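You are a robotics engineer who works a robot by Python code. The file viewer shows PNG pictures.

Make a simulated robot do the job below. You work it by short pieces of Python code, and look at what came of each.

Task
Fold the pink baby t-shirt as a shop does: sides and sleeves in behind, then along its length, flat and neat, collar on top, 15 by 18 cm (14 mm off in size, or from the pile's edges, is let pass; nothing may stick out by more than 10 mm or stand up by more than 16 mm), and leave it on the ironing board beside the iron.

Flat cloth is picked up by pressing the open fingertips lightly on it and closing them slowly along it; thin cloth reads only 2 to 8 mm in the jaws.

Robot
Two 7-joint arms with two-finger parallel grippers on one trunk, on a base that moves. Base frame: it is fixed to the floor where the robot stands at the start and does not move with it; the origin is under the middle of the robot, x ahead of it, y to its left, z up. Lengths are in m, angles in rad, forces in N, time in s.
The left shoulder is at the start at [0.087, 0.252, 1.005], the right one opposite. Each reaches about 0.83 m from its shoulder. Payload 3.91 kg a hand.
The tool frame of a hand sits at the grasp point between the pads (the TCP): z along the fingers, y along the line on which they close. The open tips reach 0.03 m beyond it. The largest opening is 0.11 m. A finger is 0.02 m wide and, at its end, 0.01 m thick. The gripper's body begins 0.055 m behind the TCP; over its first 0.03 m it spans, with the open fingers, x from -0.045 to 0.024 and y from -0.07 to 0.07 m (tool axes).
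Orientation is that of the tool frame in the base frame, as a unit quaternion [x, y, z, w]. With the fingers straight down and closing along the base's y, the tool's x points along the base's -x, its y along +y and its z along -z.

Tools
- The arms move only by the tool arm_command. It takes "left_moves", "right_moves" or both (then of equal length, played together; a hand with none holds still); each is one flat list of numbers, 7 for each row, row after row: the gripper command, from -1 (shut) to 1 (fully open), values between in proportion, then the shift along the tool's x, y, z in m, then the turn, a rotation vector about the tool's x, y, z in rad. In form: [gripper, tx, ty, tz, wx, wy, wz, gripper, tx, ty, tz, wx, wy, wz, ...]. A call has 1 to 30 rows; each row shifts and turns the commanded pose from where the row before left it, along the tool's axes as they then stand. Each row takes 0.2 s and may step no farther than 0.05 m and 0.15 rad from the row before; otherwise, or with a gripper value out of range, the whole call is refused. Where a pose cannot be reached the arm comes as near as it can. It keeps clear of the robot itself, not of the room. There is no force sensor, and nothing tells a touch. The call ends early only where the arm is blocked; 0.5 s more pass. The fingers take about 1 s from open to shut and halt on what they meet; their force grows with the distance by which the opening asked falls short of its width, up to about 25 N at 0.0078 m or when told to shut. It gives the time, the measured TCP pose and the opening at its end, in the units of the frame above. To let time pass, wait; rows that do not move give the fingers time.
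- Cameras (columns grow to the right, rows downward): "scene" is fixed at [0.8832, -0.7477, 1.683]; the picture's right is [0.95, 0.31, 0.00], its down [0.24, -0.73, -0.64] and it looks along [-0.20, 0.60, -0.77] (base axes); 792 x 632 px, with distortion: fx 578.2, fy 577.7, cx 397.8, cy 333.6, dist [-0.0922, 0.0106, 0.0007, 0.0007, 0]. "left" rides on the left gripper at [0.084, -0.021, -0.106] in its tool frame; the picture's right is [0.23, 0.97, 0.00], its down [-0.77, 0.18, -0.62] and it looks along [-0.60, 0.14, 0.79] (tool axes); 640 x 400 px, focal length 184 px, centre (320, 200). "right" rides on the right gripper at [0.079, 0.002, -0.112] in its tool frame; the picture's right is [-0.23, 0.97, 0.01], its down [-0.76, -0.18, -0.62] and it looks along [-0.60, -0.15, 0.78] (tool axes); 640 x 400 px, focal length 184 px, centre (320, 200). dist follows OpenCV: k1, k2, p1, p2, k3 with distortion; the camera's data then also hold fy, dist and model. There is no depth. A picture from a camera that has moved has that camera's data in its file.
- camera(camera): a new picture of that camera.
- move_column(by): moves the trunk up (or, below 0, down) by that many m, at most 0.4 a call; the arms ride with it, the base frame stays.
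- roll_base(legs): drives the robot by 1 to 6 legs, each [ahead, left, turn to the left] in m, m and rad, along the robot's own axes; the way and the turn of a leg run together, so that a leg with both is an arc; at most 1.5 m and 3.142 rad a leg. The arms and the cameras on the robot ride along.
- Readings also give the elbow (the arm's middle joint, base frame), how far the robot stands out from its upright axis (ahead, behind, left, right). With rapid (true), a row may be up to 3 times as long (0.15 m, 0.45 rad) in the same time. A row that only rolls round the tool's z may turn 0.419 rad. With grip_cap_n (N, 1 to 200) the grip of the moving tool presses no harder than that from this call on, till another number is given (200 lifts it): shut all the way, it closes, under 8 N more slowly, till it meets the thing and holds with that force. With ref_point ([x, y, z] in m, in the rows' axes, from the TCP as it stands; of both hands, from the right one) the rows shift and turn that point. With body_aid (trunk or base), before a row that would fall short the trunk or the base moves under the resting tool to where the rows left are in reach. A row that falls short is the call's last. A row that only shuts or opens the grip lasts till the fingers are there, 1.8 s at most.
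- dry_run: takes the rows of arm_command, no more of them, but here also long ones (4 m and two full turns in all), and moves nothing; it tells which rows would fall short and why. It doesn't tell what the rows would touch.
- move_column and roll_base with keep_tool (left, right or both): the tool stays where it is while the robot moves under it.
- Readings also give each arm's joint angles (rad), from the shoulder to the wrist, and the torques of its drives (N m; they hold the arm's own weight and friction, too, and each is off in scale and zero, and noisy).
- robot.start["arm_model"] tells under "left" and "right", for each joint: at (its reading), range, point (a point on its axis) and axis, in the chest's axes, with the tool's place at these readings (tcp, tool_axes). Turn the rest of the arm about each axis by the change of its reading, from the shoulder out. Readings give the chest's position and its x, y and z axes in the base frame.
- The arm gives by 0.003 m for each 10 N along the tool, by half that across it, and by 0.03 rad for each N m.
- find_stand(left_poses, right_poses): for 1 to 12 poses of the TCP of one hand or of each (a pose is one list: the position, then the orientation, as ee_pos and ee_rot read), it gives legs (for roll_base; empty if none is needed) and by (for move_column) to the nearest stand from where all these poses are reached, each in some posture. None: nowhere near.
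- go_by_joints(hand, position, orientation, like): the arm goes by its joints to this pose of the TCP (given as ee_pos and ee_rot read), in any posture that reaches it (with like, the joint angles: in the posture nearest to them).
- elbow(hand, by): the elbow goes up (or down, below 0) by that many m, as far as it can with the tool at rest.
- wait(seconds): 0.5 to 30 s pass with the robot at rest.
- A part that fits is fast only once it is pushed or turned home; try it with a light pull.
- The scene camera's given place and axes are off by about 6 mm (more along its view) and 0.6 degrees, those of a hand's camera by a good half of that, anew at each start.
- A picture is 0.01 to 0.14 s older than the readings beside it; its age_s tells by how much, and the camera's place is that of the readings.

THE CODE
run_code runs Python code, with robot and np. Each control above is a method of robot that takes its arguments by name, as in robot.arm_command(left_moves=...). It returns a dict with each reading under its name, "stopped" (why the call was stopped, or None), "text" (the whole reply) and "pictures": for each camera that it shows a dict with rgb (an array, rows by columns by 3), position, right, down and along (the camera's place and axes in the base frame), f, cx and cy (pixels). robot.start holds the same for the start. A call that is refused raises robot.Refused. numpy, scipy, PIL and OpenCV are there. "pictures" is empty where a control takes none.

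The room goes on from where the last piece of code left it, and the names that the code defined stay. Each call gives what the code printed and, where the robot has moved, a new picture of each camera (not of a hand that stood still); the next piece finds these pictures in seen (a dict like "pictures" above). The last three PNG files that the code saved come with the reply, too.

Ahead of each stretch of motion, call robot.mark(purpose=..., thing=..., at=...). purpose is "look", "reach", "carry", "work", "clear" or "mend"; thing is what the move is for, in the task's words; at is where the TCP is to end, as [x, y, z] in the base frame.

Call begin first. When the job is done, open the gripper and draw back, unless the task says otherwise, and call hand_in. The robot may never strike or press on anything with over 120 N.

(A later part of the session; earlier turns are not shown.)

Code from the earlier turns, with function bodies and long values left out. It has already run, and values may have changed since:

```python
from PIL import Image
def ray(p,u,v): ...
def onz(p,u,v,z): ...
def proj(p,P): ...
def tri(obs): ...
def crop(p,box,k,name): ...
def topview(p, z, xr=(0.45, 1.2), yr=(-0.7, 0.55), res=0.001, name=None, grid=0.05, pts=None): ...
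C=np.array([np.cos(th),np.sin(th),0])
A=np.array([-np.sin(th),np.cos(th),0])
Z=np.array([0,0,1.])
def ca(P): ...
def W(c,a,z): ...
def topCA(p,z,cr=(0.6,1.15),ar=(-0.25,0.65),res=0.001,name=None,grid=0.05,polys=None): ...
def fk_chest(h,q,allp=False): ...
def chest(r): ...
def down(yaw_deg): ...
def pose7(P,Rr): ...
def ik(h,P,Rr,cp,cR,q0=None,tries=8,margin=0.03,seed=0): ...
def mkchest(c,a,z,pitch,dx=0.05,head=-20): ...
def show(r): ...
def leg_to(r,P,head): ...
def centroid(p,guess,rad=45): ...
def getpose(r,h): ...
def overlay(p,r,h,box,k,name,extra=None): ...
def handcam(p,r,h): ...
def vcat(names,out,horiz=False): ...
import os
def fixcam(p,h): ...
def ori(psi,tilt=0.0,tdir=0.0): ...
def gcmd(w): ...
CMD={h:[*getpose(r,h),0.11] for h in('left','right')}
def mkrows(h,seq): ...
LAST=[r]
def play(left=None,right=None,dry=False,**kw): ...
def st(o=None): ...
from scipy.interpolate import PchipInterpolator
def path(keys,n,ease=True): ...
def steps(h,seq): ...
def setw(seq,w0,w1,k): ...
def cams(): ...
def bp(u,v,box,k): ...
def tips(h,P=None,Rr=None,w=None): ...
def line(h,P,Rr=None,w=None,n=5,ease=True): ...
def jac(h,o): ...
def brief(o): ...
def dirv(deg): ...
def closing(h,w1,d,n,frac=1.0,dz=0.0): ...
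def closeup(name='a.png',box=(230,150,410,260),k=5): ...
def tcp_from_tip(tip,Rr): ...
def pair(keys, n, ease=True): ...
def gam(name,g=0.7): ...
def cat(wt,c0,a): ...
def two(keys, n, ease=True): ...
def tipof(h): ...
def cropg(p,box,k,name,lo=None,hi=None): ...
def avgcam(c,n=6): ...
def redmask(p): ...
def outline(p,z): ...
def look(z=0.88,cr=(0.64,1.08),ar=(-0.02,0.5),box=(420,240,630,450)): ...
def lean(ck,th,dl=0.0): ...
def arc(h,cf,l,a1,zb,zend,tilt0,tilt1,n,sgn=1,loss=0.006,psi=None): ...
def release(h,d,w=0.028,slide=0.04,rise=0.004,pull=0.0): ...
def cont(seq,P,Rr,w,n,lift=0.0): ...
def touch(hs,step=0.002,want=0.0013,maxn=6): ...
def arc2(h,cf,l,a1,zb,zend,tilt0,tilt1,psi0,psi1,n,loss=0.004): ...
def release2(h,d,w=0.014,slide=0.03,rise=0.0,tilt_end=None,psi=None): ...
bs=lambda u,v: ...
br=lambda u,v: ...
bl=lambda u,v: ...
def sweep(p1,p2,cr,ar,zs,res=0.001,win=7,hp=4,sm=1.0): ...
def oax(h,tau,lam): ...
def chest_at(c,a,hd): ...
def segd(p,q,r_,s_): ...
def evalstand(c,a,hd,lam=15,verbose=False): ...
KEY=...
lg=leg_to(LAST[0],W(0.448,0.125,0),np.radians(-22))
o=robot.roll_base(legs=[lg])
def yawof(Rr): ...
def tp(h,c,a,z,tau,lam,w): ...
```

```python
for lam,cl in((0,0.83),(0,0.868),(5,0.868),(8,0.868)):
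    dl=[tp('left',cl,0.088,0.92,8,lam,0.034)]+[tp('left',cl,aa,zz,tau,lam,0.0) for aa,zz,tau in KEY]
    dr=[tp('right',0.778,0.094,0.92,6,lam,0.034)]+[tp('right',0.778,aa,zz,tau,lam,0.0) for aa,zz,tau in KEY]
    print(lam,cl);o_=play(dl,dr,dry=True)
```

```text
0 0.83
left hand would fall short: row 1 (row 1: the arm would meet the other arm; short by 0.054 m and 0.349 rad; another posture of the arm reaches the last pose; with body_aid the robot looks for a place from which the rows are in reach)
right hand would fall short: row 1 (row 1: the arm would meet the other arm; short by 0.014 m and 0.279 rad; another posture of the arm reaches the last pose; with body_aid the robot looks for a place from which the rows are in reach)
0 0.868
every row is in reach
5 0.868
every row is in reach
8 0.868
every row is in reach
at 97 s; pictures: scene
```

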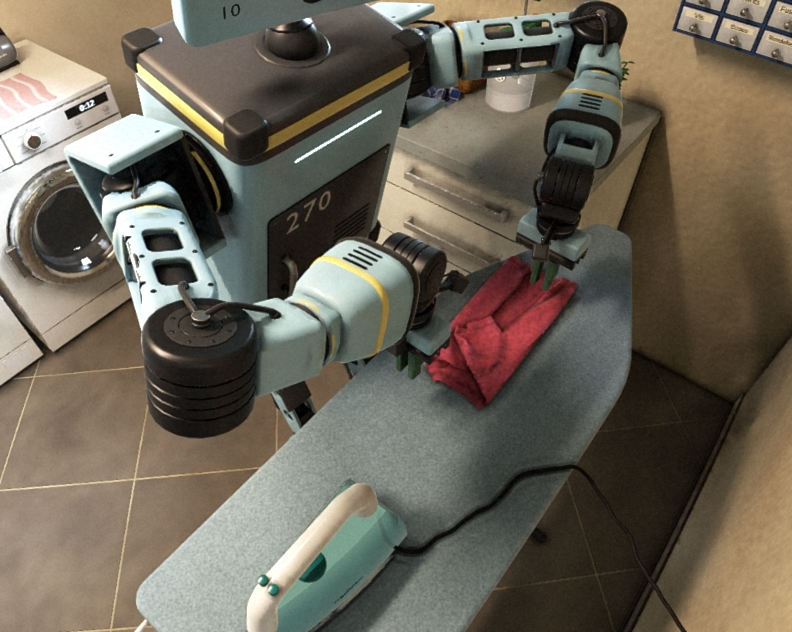

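```python
LAM=13
Pl,Rl_,_=tp('left',0.868,0.088,0.915,8,LAM,0.034);Pr,Rr_,_=tp('right',0.778,0.094,0.915,6,LAM,0.034)
sl=line('left',Pl,Rl_,0.036,n=15);sr=line('right',Pr,Rr_,0.034,n=15)
# keep the left hand a little farther out and higher while the right one is still turning
sl=[(P+(C*0.03+Z*0.02)*np.sin(np.pi*(i+1)/15),Rr,w) for i,(P,Rr,w) in enumerate(sl)]
print(steps('left',sl),steps('right',sr))
o_=play(sl,sr,dry=True)
if 'every row' in o_['text']:
    robot.mark(purpose='reach',thing='pink baby t-shirt (collar ends)',at=list(W(0.778,0.095,0.915)))
    o=play(sl,sr);st()
    Rx,Lx=avgcam('right',3),avgcam('left',3)
    topCA(Rx,0.883,cr=(0.70,0.90),ar=(0.02,0.20),res=0.0003,name='a1.png',grid=0.02,polys=tips('right')+tips('left'))
    topCA(Lx,0.887,cr=(0.73,0.93),ar=(0.02,0.20),res=0.0003,name='a2.png',grid=0.02,polys=tips('right')+tips('left'))
    vcat(['a2.png','a1.png'],'a.png',True);os.remove('a1.png');os.remove('a2.png');gam('a.png')
```

```text
(np.float64(0.0216), np.float64(0.14)) (np.float64(0.007), np.float64(0.138))
every row is in reach
left ca [0.8759 0.0865 0.9436] err mm [ 1.2  2.6 -0.3] rot err [0.1 0.2 0.3] w 0.0356 
   q [1.855, -0.005, -1.948, 1.3, -1.243, 1.412, 1.285] tau [19.23, -0.53, 6.38, -0.51, 0.34, 0.27, 0.1] elb [0.8161 0.3333 1.2297]
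right ca [0.7728 0.093  0.9438] err mm [ 1.5  2.1 -0.3] rot err [-0.1 -0.2 -0.1] w 0.0345 
   q [2.011, 0.223, -2.091, 2.189, -1.988, 1.077, -1.077] tau [14.62, 1.53, 6.94, 0.26, -0.18, -0.07, 0.07] elb [ 0.7912 -0.1888  1.2771]
t 100.1 chest [0.4564 0.1242 1.2351]
right noise between 1.0651458333333332
left noise between 5.717361979166666
at 100 s; pictures: scene, right, left, a.png
```

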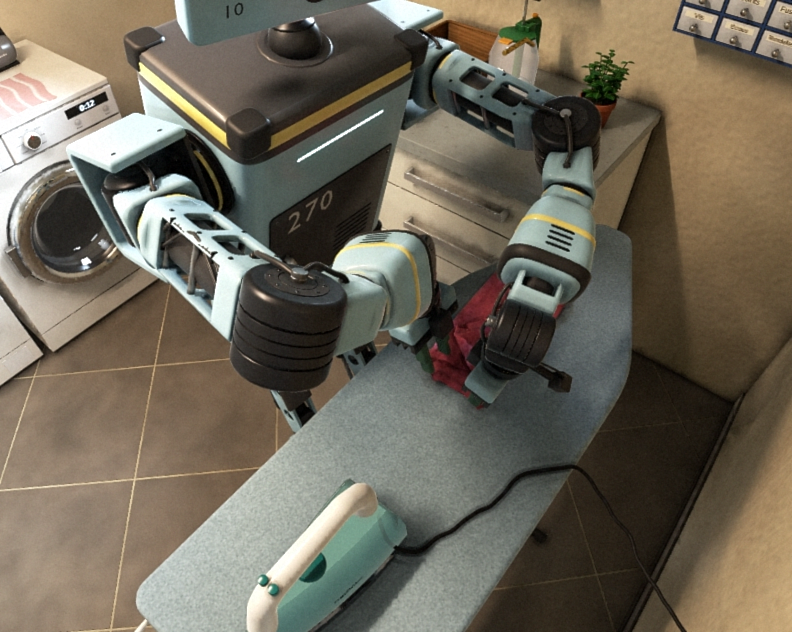

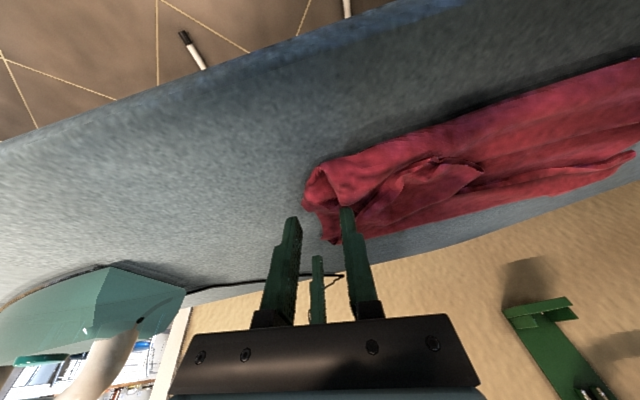

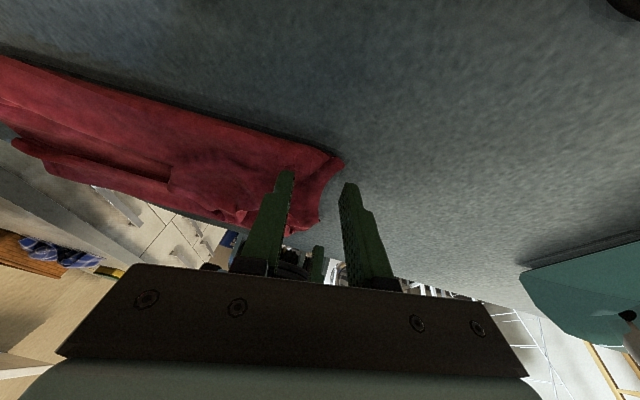

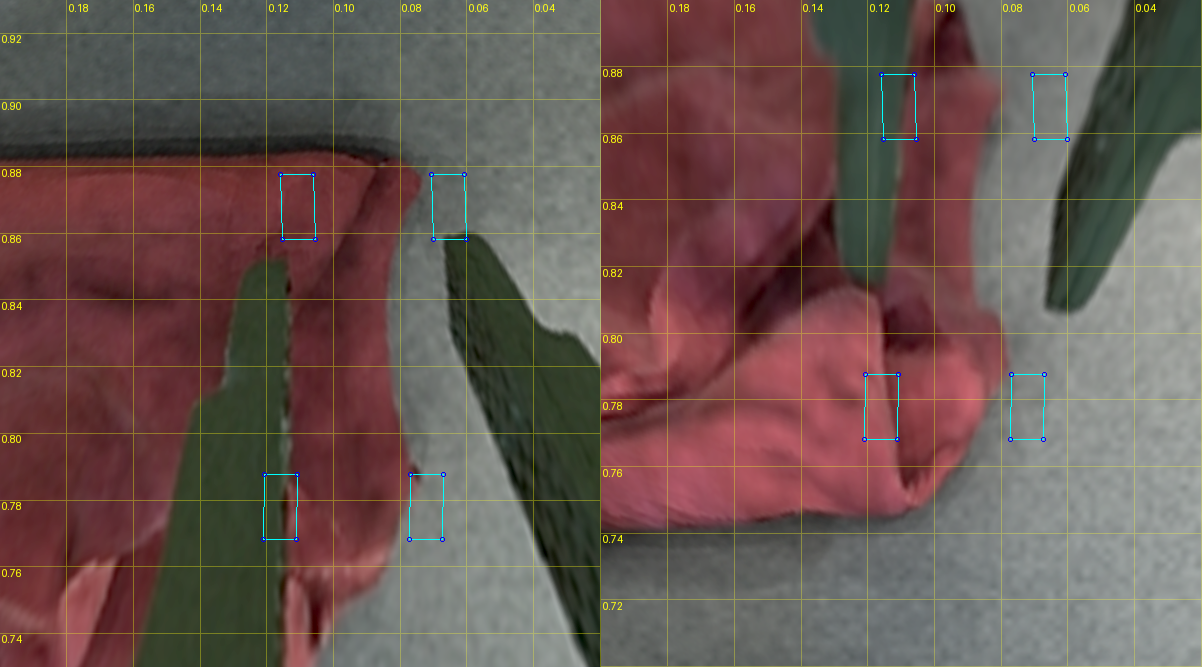

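```python
for h in('left','right'):CMD[h][0]=getpose(o,h)[0]
LAM=12
Pl,Rl_,_=tp('left',0.869,0.088,0.892,7,LAM,0.036);Pr,Rr_,_=tp('right',0.779,0.092,0.887,5,LAM,0.036)
o=play(line('left',Pl,Rl_,0.036,n=4),line('right',Pr,Rr_,0.038,n=4))
o=touch(['left','right'],want=0.0018);st()
P2=closeup('a.png',(230,140,410,270))
```

```text
{'left': (0.9208, np.float64(-0.3), 19.3), 'right': (0.9161, np.float64(-0.1), 15.0)}
{'left': (0.9196, np.float64(0.5), 18.66), 'right': (0.914, np.float64(-0.2), 15.12)}
{'left': (0.9178, np.float64(0.7), 19.59), 'right': (0.9121, np.float64(-0.1), 15.01)}
{'left': (0.9177, np.float64(2.6), 17.09), 'right': (0.9117, np.float64(1.5), 13.01)}
left ca [0.8752 0.084  0.9177] err mm [-0.1 -0.4  2.6] rot err [-0.2  0.2  0.1] w 0.0354 
   q [1.81, -0.012, -1.969, 1.29, -1.286, 1.354, 1.278] tau [17.09, -1.19, 5.08, -0.41, 0.06, -0.14, -0.01] elb [0.8157 0.3321 1.215 ]
right ca [0.7731 0.0896 0.9117] err mm [0.3 0.2 1.5] rot err [-0.2 -0.  -0.3] w 0.0376 
   q [1.943, 0.209, -2.138, 2.138, -2.037, 1.059, -1.087] tau [13.01, -0.09, 5.94, 0.54, -0.12, -0.24, 0.09] elb [ 0.7954 -0.1853  1.2541]
t 102.7 chest [0.4558 0.1242 1.2353]
at 103 s; pictures: scene, right, left, a.png
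```

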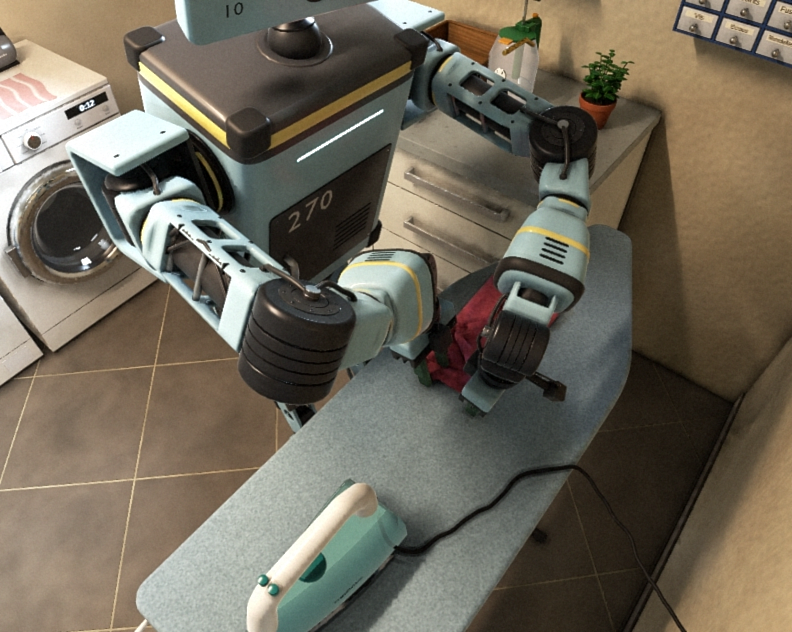

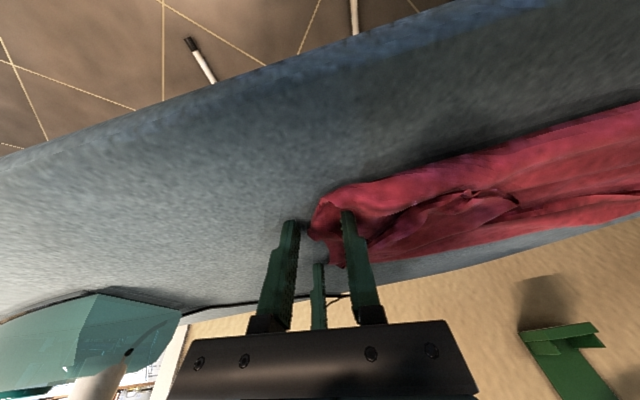

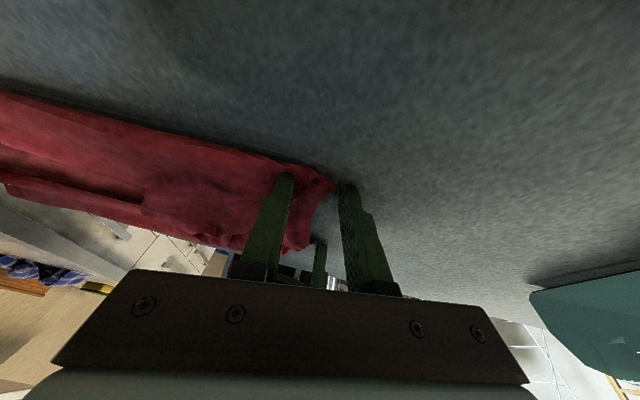

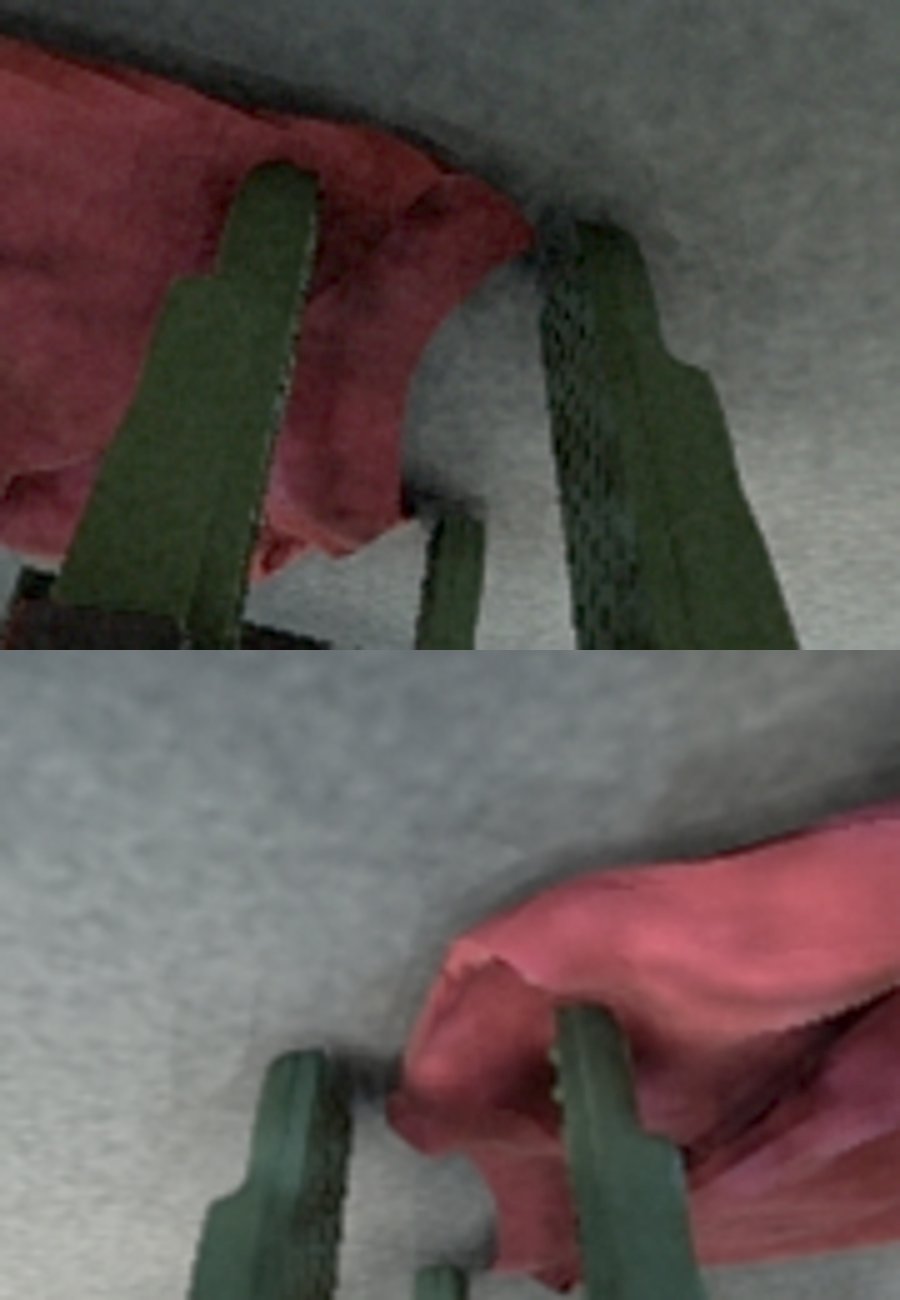

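```python
o=play(closing('left',0.019,A,4),closing('right',0.019,A,4,dz=-0.0005));st()
P2=closeup('a.png',(230,140,410,270))
```

```text
left ca [0.8745 0.0914 0.9167] err mm [-0.8 -1.5  1.6] rot err [-0.3  0.   0. ] w 0.0189 
   q [1.817, 0.012, -1.974, 1.321, -1.295, 1.346, 1.286] tau [17.6, 0.23, 4.1, 0.67, 0.07, 0.62, 0.09] elb [0.8169 0.3398 1.2159]
right ca [0.7724 0.0998 0.9114] err mm [-0.4  0.8  1.7] rot err [-0.2 -0.  -0.3] w 0.0187 
   q [1.936, 0.18, -2.124, 2.117, -2.025, 1.07, -1.08] tau [13.54, 0.19, 5.0, 0.26, -0.02, -0.08, 0.04] elb [ 0.7969 -0.1751  1.2521]
t 104.4 chest [0.456  0.1238 1.2351]
at 104 s; pictures: scene, right, left, a.png
```

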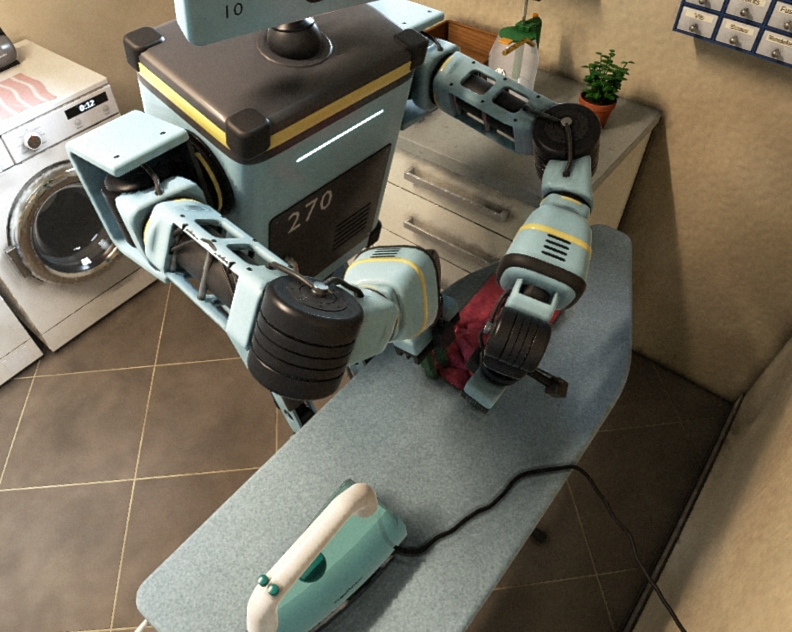

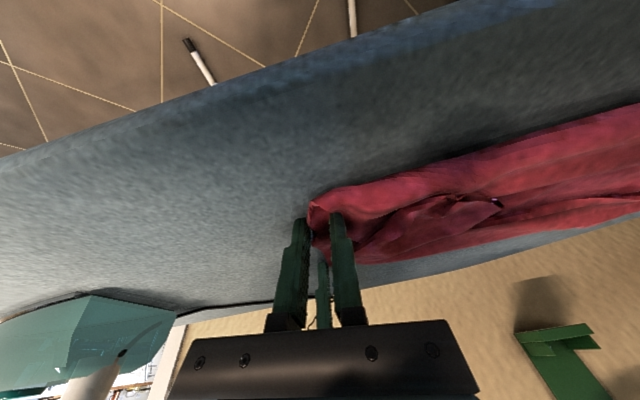

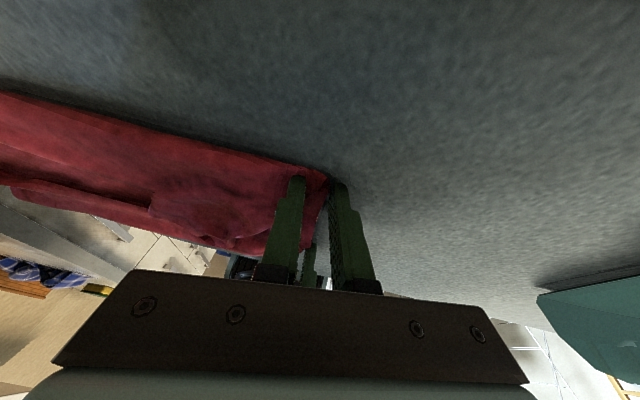

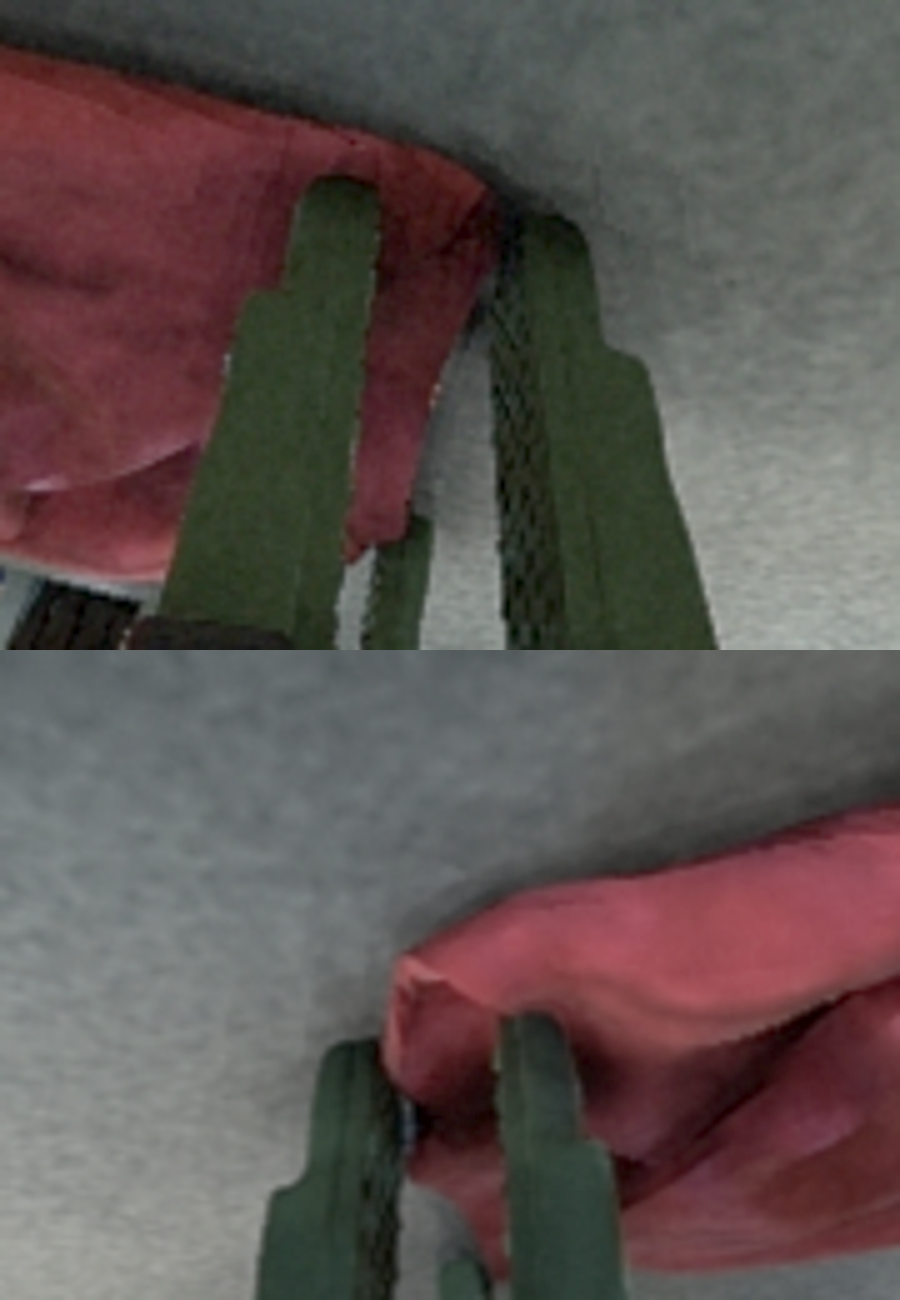

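```python
a_=closing('left',0.004,A,4,frac=0.7);b_=closing('right',0.004,A,4,frac=0.7)
a_+=[(a_[-1][0],a_[-1][1],0.0)];b_+=[(b_[-1][0],b_[-1][1],0.0)]
o=play(a_,b_);st()
P2=closeup('a.png',(230,140,410,270))
```

```text
left ca [0.8751 0.0968 0.9178] err mm [-0.2 -1.3  2.7] rot err [-0.3  0.   0. ] w 0.0035 
   q [1.82, 0.028, -1.976, 1.339, -1.297, 1.344, 1.285] tau [16.35, -0.23, 4.47, 0.48, 0.02, 0.21, 0.08] elb [0.8176 0.3445 1.217 ]
right ca [0.7725 0.1047 0.9124] err mm [-0.3  0.5  2.7] rot err [-0.2 -0.2 -0. ] w 0.0046 
   q [1.934, 0.166, -2.117, 2.108, -2.021, 1.075, -1.08] tau [13.44, -0.71, 6.38, 0.4, -0.24, -0.45, 0.02] elb [ 0.7976 -0.1706  1.2511]
t 110.5 chest [0.4556 0.1237 1.2352]
at 111 s; pictures: scene, right, left, a.png
```

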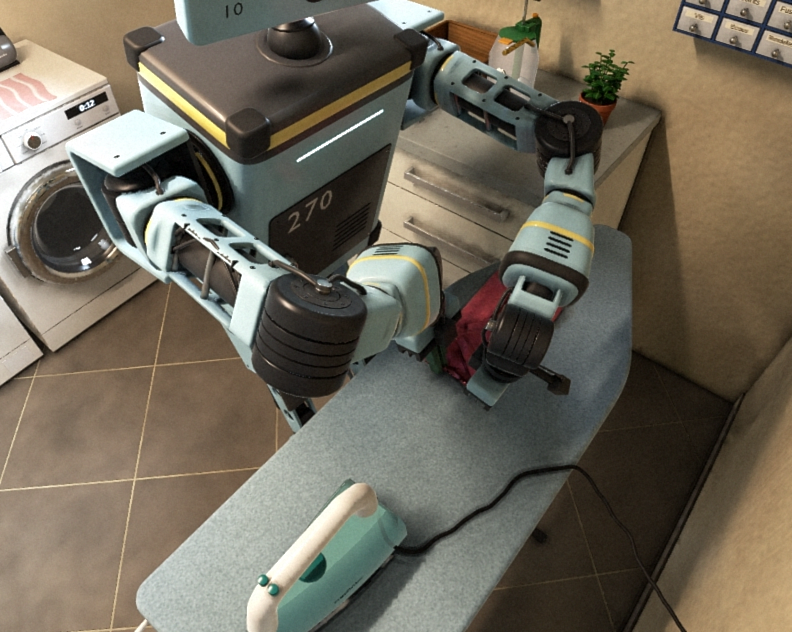

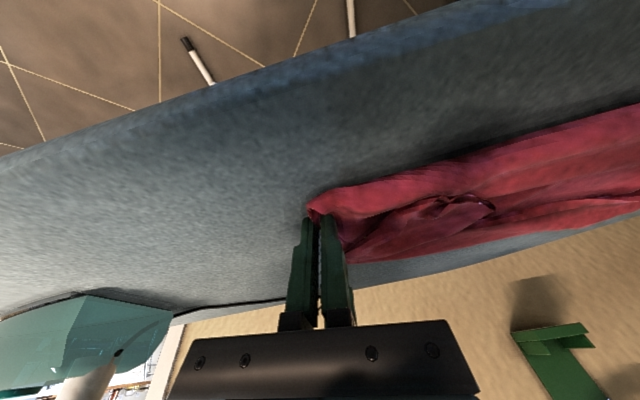

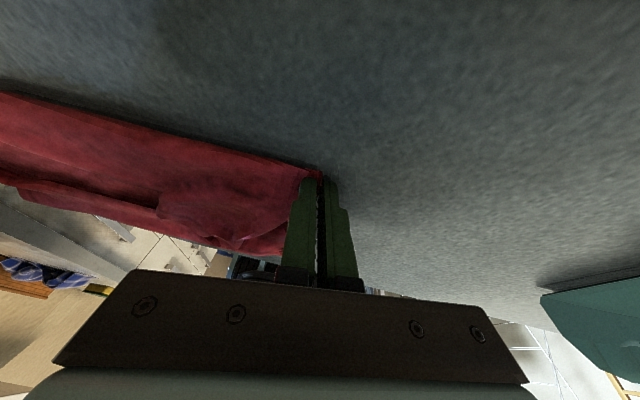

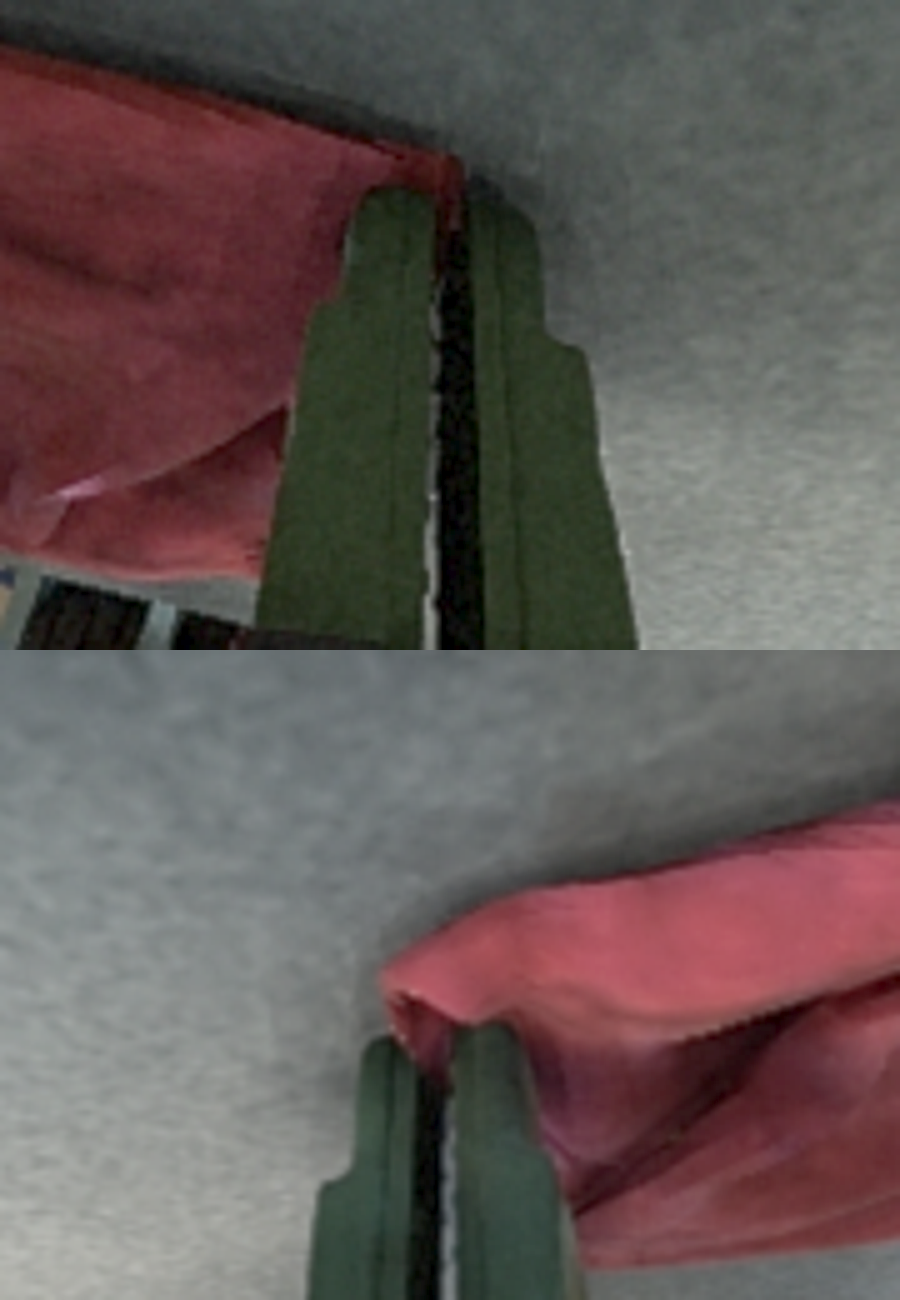

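```python
st()
print(CMD)
print(KEY)
look()
```

```text
left ca [0.8751 0.0968 0.9178] err mm [-0.2 -1.3  2.7] rot err [-0.3  0.   0. ] w 0.0035 
   q [1.82, 0.028, -1.976, 1.339, -1.297, 1.344, 1.285] tau [16.35, -0.23, 4.47, 0.48, 0.02, 0.21, 0.08] elb [0.8176 0.3445 1.217 ]
right ca [0.7725 0.1047 0.9124] err mm [-0.3  0.5  2.7] rot err [-0.2 -0.2 -0. ] w 0.0046 
   q [1.934, 0.166, -2.117, 2.108, -2.021, 1.075, -1.08] tau [13.44, -0.71, 6.38, 0.4, -0.24, -0.45, 0.02] elb [ 0.7976 -0.1706  1.2511]
t 110.5 chest [0.4556 0.1237 1.2352]
{'left': [array([ 0.8560315, -0.2070956,  0.9151257]), Rotation.from_matrix(array([[ 0.92782421, -0.33947078, -0.15460216],
                            [-0.31073619, -0.93268829,  0.18312718],
                            [-0.20636195, -0.12186934, -0.97085664]])), 0.0], 'right': [array([ 0.76179528, -0.1663915 ,  0.90973276]), Rotation.from_matrix(array([[-0.91296044,  0.34071865,  0.2245307 ],
                            [ 0.35157407,  0.93611681,  0.00899992],
                            [-0.20712052,  0.08715574, -0.97442545]])), 0.0]}
[(0.092, 0.885, 8), (0.05, 1.02, 5), (0.0, 1.07, 0), (-0.025, 1.03, -4), (0.03, 1.025, -12), (0.11, 0.975, -22), (0.165, 0.905, -28), (0.195, 0.91, -22)]
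scene noise between 2.2604852587051956
at 111 s; pictures: a.png, b.png
```

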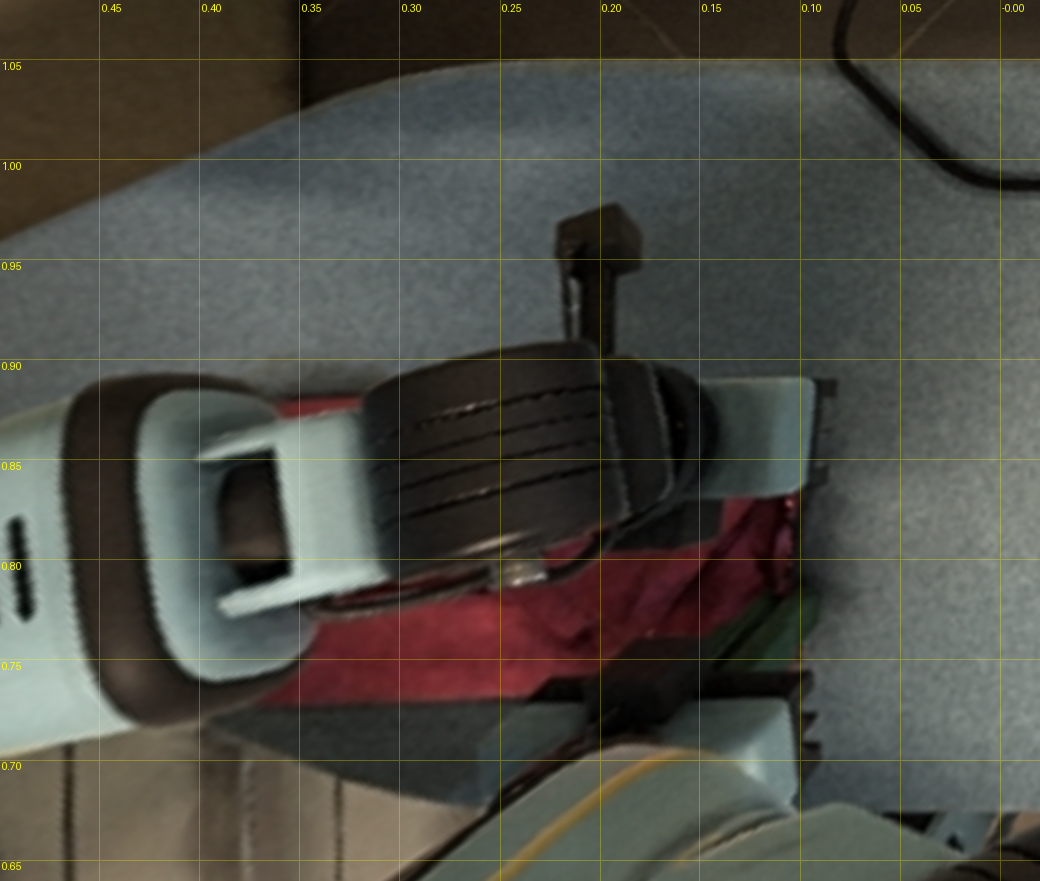

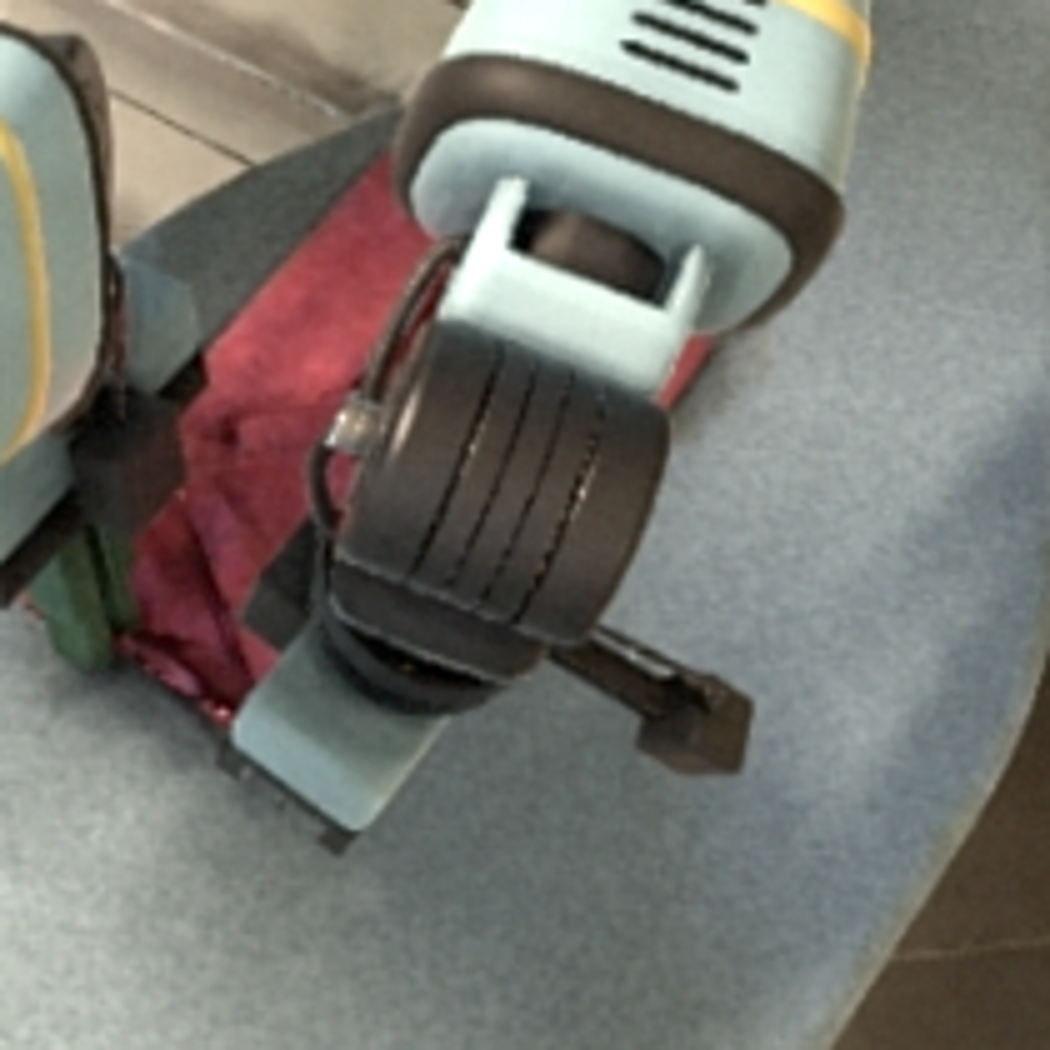

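```python
Pc=cams()
Image.fromarray(Pc['scene']['rgb']).save('c.png')
I=Image.new('RGB',(1280,1600))
for i,h in enumerate(('left','right')):
    I.paste(Image.fromarray(Pc[h]['rgb']).resize((1280,800),Image.BICUBIC).point(lambda v:255*(v/255)**0.7),(0,800*i))
I.save('b.png')
closeup('a.png');
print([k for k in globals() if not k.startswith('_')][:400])
```

```text
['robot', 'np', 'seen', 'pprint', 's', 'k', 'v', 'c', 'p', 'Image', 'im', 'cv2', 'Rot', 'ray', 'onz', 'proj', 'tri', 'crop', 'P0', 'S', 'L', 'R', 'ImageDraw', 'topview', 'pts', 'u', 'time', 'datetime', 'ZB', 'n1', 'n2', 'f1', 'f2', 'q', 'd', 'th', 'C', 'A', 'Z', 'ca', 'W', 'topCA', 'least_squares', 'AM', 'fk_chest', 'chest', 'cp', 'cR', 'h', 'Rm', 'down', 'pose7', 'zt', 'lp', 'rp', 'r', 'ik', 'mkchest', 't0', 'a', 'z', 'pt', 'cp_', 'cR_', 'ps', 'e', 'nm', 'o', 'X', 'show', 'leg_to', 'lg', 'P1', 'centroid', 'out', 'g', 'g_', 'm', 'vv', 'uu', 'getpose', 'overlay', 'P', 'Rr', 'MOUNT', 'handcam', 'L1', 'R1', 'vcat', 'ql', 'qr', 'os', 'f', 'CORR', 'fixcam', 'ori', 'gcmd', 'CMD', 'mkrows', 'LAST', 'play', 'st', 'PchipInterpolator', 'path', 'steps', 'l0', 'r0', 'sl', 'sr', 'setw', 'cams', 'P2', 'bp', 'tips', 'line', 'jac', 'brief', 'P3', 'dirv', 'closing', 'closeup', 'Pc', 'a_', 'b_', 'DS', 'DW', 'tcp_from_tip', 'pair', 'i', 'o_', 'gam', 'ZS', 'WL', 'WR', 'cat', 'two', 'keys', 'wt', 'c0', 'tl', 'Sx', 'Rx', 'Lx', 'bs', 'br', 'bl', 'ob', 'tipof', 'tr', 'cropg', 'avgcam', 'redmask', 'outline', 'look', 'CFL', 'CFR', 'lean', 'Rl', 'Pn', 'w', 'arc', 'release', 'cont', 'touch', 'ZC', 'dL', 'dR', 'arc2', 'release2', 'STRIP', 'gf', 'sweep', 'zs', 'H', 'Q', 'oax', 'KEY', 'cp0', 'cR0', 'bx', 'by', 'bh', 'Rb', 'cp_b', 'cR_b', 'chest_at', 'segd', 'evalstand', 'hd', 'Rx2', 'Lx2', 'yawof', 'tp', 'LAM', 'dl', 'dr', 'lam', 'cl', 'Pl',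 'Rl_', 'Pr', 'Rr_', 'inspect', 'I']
at 111 s; pictures: c.png, b.png, a.png
```

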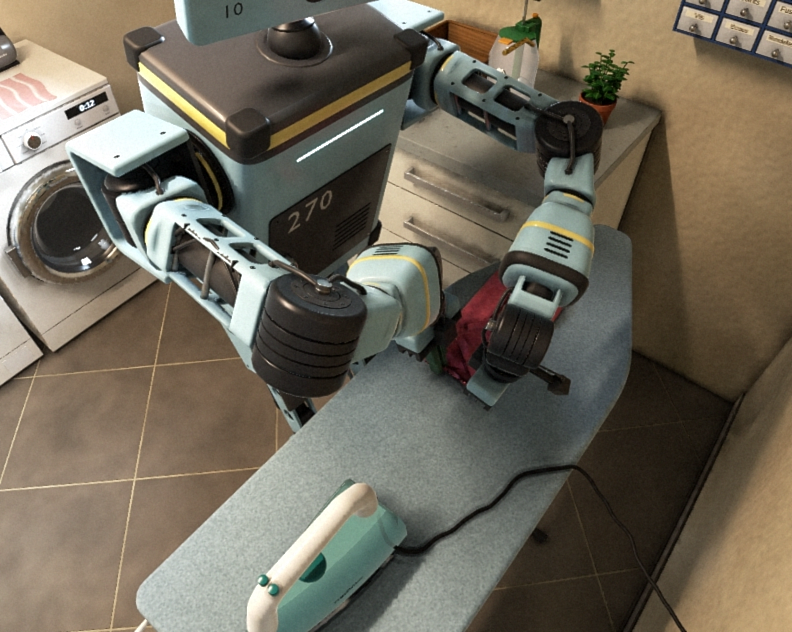

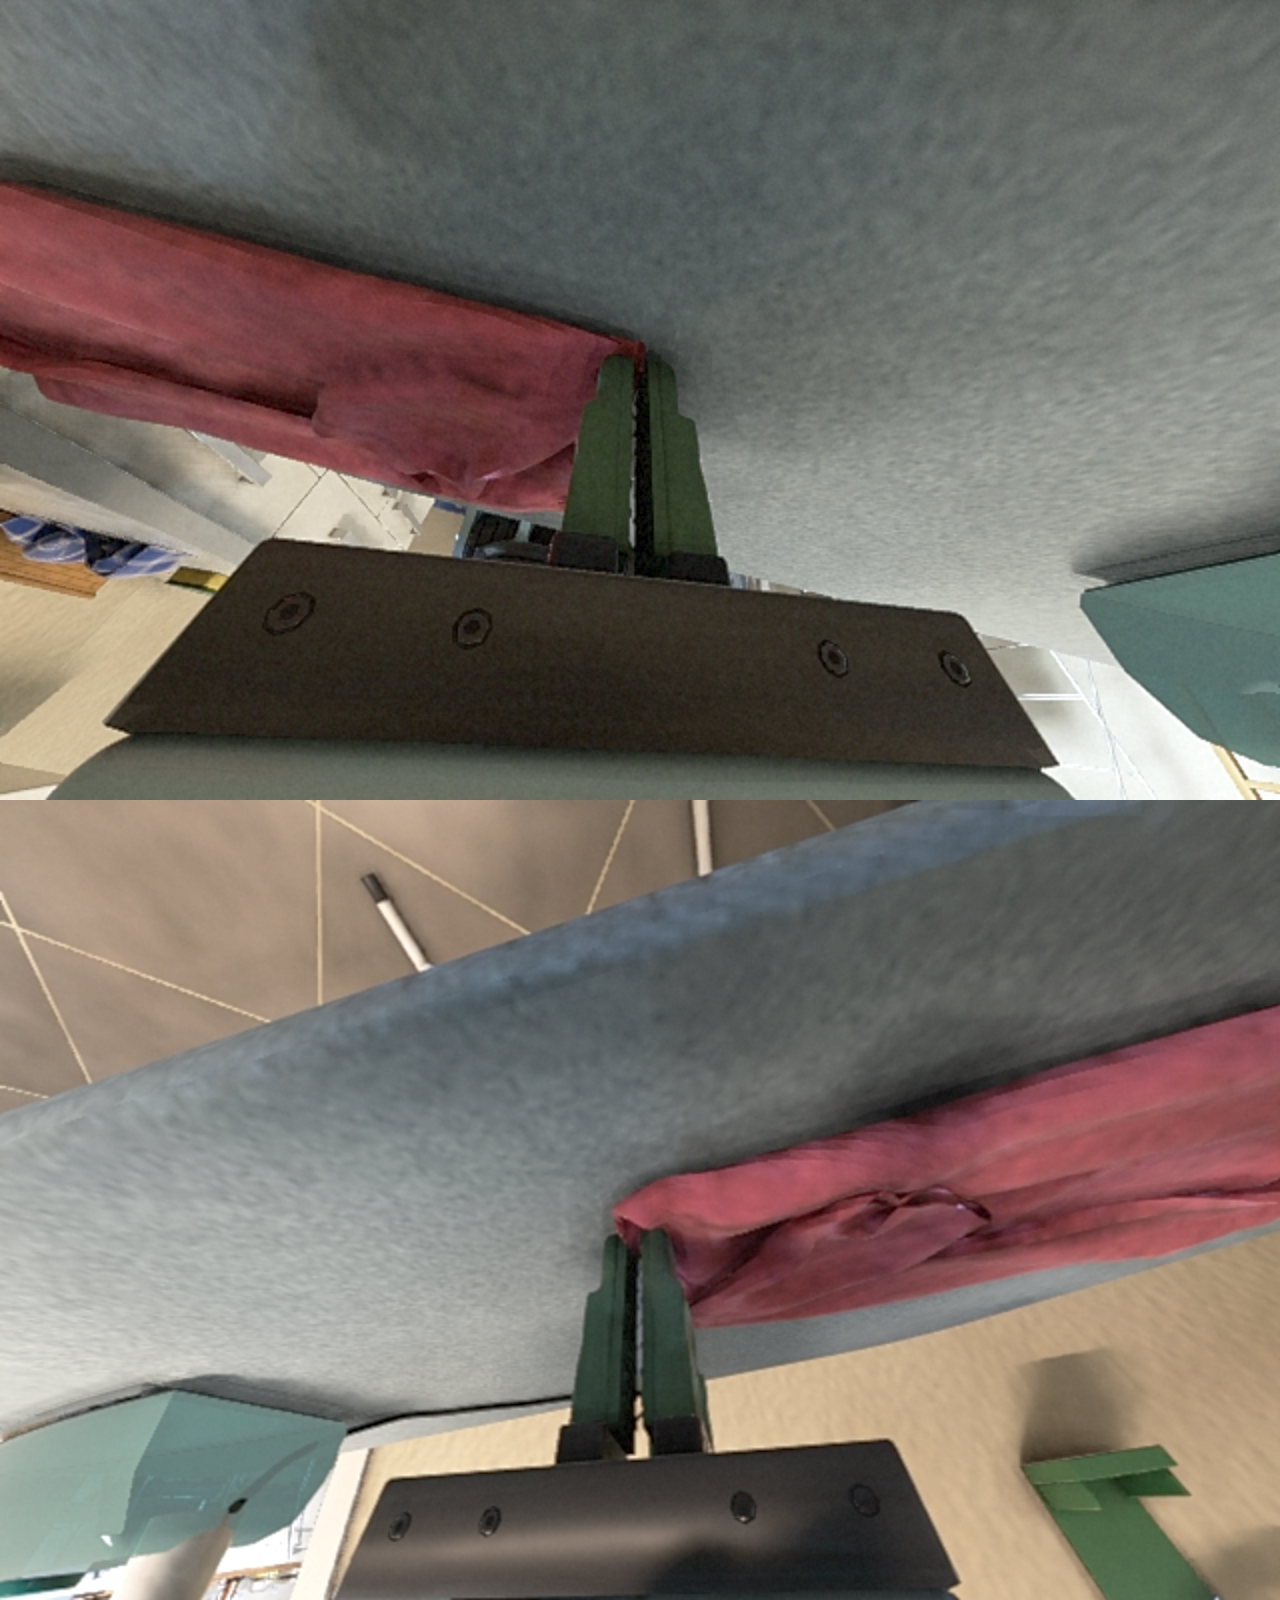

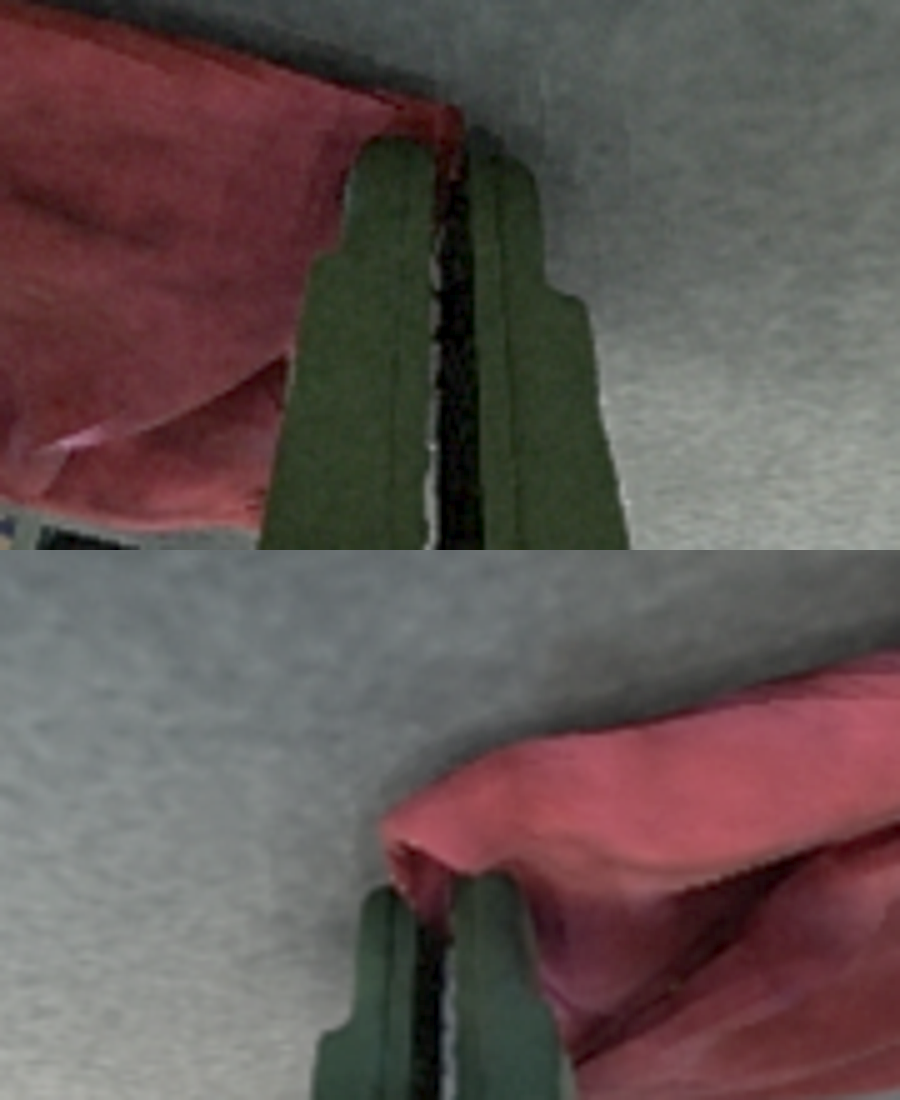

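```python
ZT={'left':0.884,'right':0.879}
CT={h:ca(tipof(h))[0] for h in ZT}
print({h:ca(tipof(h)) for h in ZT})
def mk(keys,n,lam=12,w=0.0,ease=True,wt=None):
    """keys: (a,h,tau,phi) mean tip; phi = direction (deg, 0=-a, 90=up, 180=+a) in which the far hand leads by OFF"""
    K=np.array(keys,float)
    d=np.r_[0,np.cumsum(np.linalg.norm(np.diff(K[:,:2],axis=0),axis=1)+0.0005*np.abs(np.diff(K[:,2])))] if wt is None else np.array(wt,float)
    f=PchipInterpolator(d/d[-1],K)
    u=np.arange(1,n+1)/n
    if ease:u=0.6*u+0.4*(0.5-0.5*np.cos(np.pi*u))
    out={}
    for h,sg in(('left',1),('right',-1)):
        q=[]
        for a_,h_,t_,ph in f(u):
            ph=np.radians(ph)
            q.append(tp(h,CT[h],a_-sg*OFF/2*np.cos(ph),ZT[h]+h_+sg*OFF/2*np.sin(ph),t_,lam,w))
        out[h]=q
    return out
OFF=0.007
K1=[(0.1037,0.002,6,0),(0.096,0.04,8,20),(0.06,0.11,4,45),(0.0,0.165,-7,60),(-0.085,0.19,-20,70),(-0.088,0.14,-20,85),(-0.028,0.14,-16,100),(0.039,0.095,-22,110),(0.088,0.035,-28,150),(0.125,0.03,-24,180)]
q=mk(K1,30,ease=False)
print(steps('left',q['left']),steps('right',q['right']))
play(dry=True,**q);
```

```text
{'left': array([0.869 , 0.1018, 0.886 ]), 'right': array([0.779 , 0.1068, 0.8805])}
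(np.float64(0.0257), np.float64(0.065)) (np.float64(0.026), np.float64(0.065))
every row is in reach
at 111 s; pictures: scene
```

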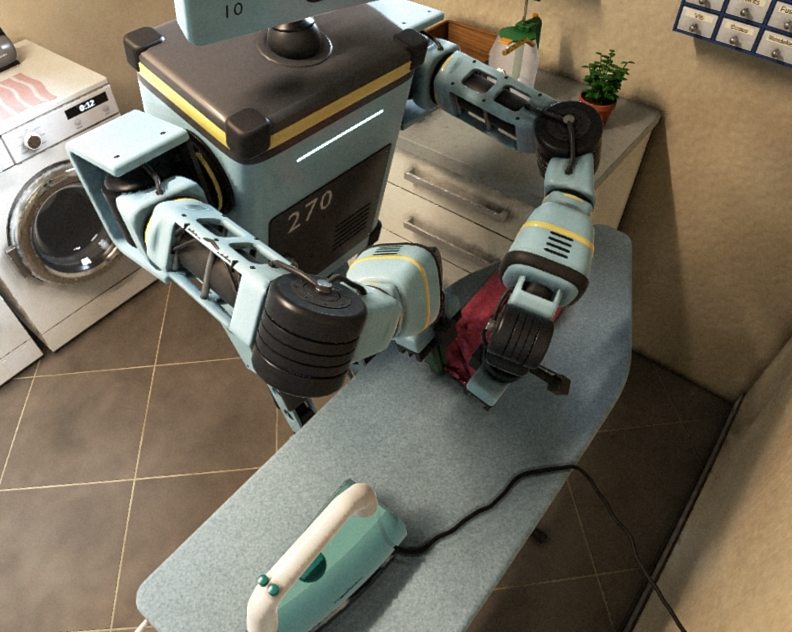

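```python
OFF=0.005
q=mk([(0.1043,0.002,6,0),(0.099,0.035,8,20),(0.075,0.085,6,40)],7)
robot.mark(purpose='carry',thing='pink baby t-shirt',at=[float(x) for x in q['right'][-1][0]])
o=play(**q);st()
Pc=cams()
def both(Pc,name='b.png',box=(0,0,640,400),k=2):
    w_,h_=(box[2]-box[0])*k,(box[3]-box[1])*k
    I=Image.new('RGB',(w_,h_*2))
    for i,h in enumerate(('left','right')):
        I.paste(Image.fromarray(Pc[h]['rgb']).crop(box).resize((w_,h_),Image.BICUBIC).point(lambda v:255*(v/255)**0.7),(0,h_*i))
    I.save(name)
both(Pc,box=(0,40,640,300))
cropg(avgcam('scene',3),(380,240,630,470),4,'a.png')
```

```text
left ca [0.8752 0.0694 0.9996] err mm [-0.  -0.6 -0.2] rot err [0.2 0.3 0. ] w 0.0035 
   q [1.953, -0.012, -1.894, 1.323, -1.176, 1.45, 1.297] tau [19.7, 0.43, 6.54, -0.37, 0.2, 0.18, 0.03] elb [0.8142 0.3305 1.2628]
right ca [0.7725 0.0739 0.9921] err mm [-0.2  0.   0.5] rot err [-0.1 -0.1 -0. ] w 0.0044 
   q [2.124, 0.318, -2.033, 2.262, -1.836, 1.084, -1.168] tau [14.72, 0.78, 6.74, -0.13, -0.1, 0.04, -0.01] elb [ 0.7777 -0.2183  1.3133]
t 112.3 chest [0.4563 0.1237 1.2348]
scene noise between 2.2658953725013853
at 112 s; pictures: scene, right, left, b.png, a.png
```

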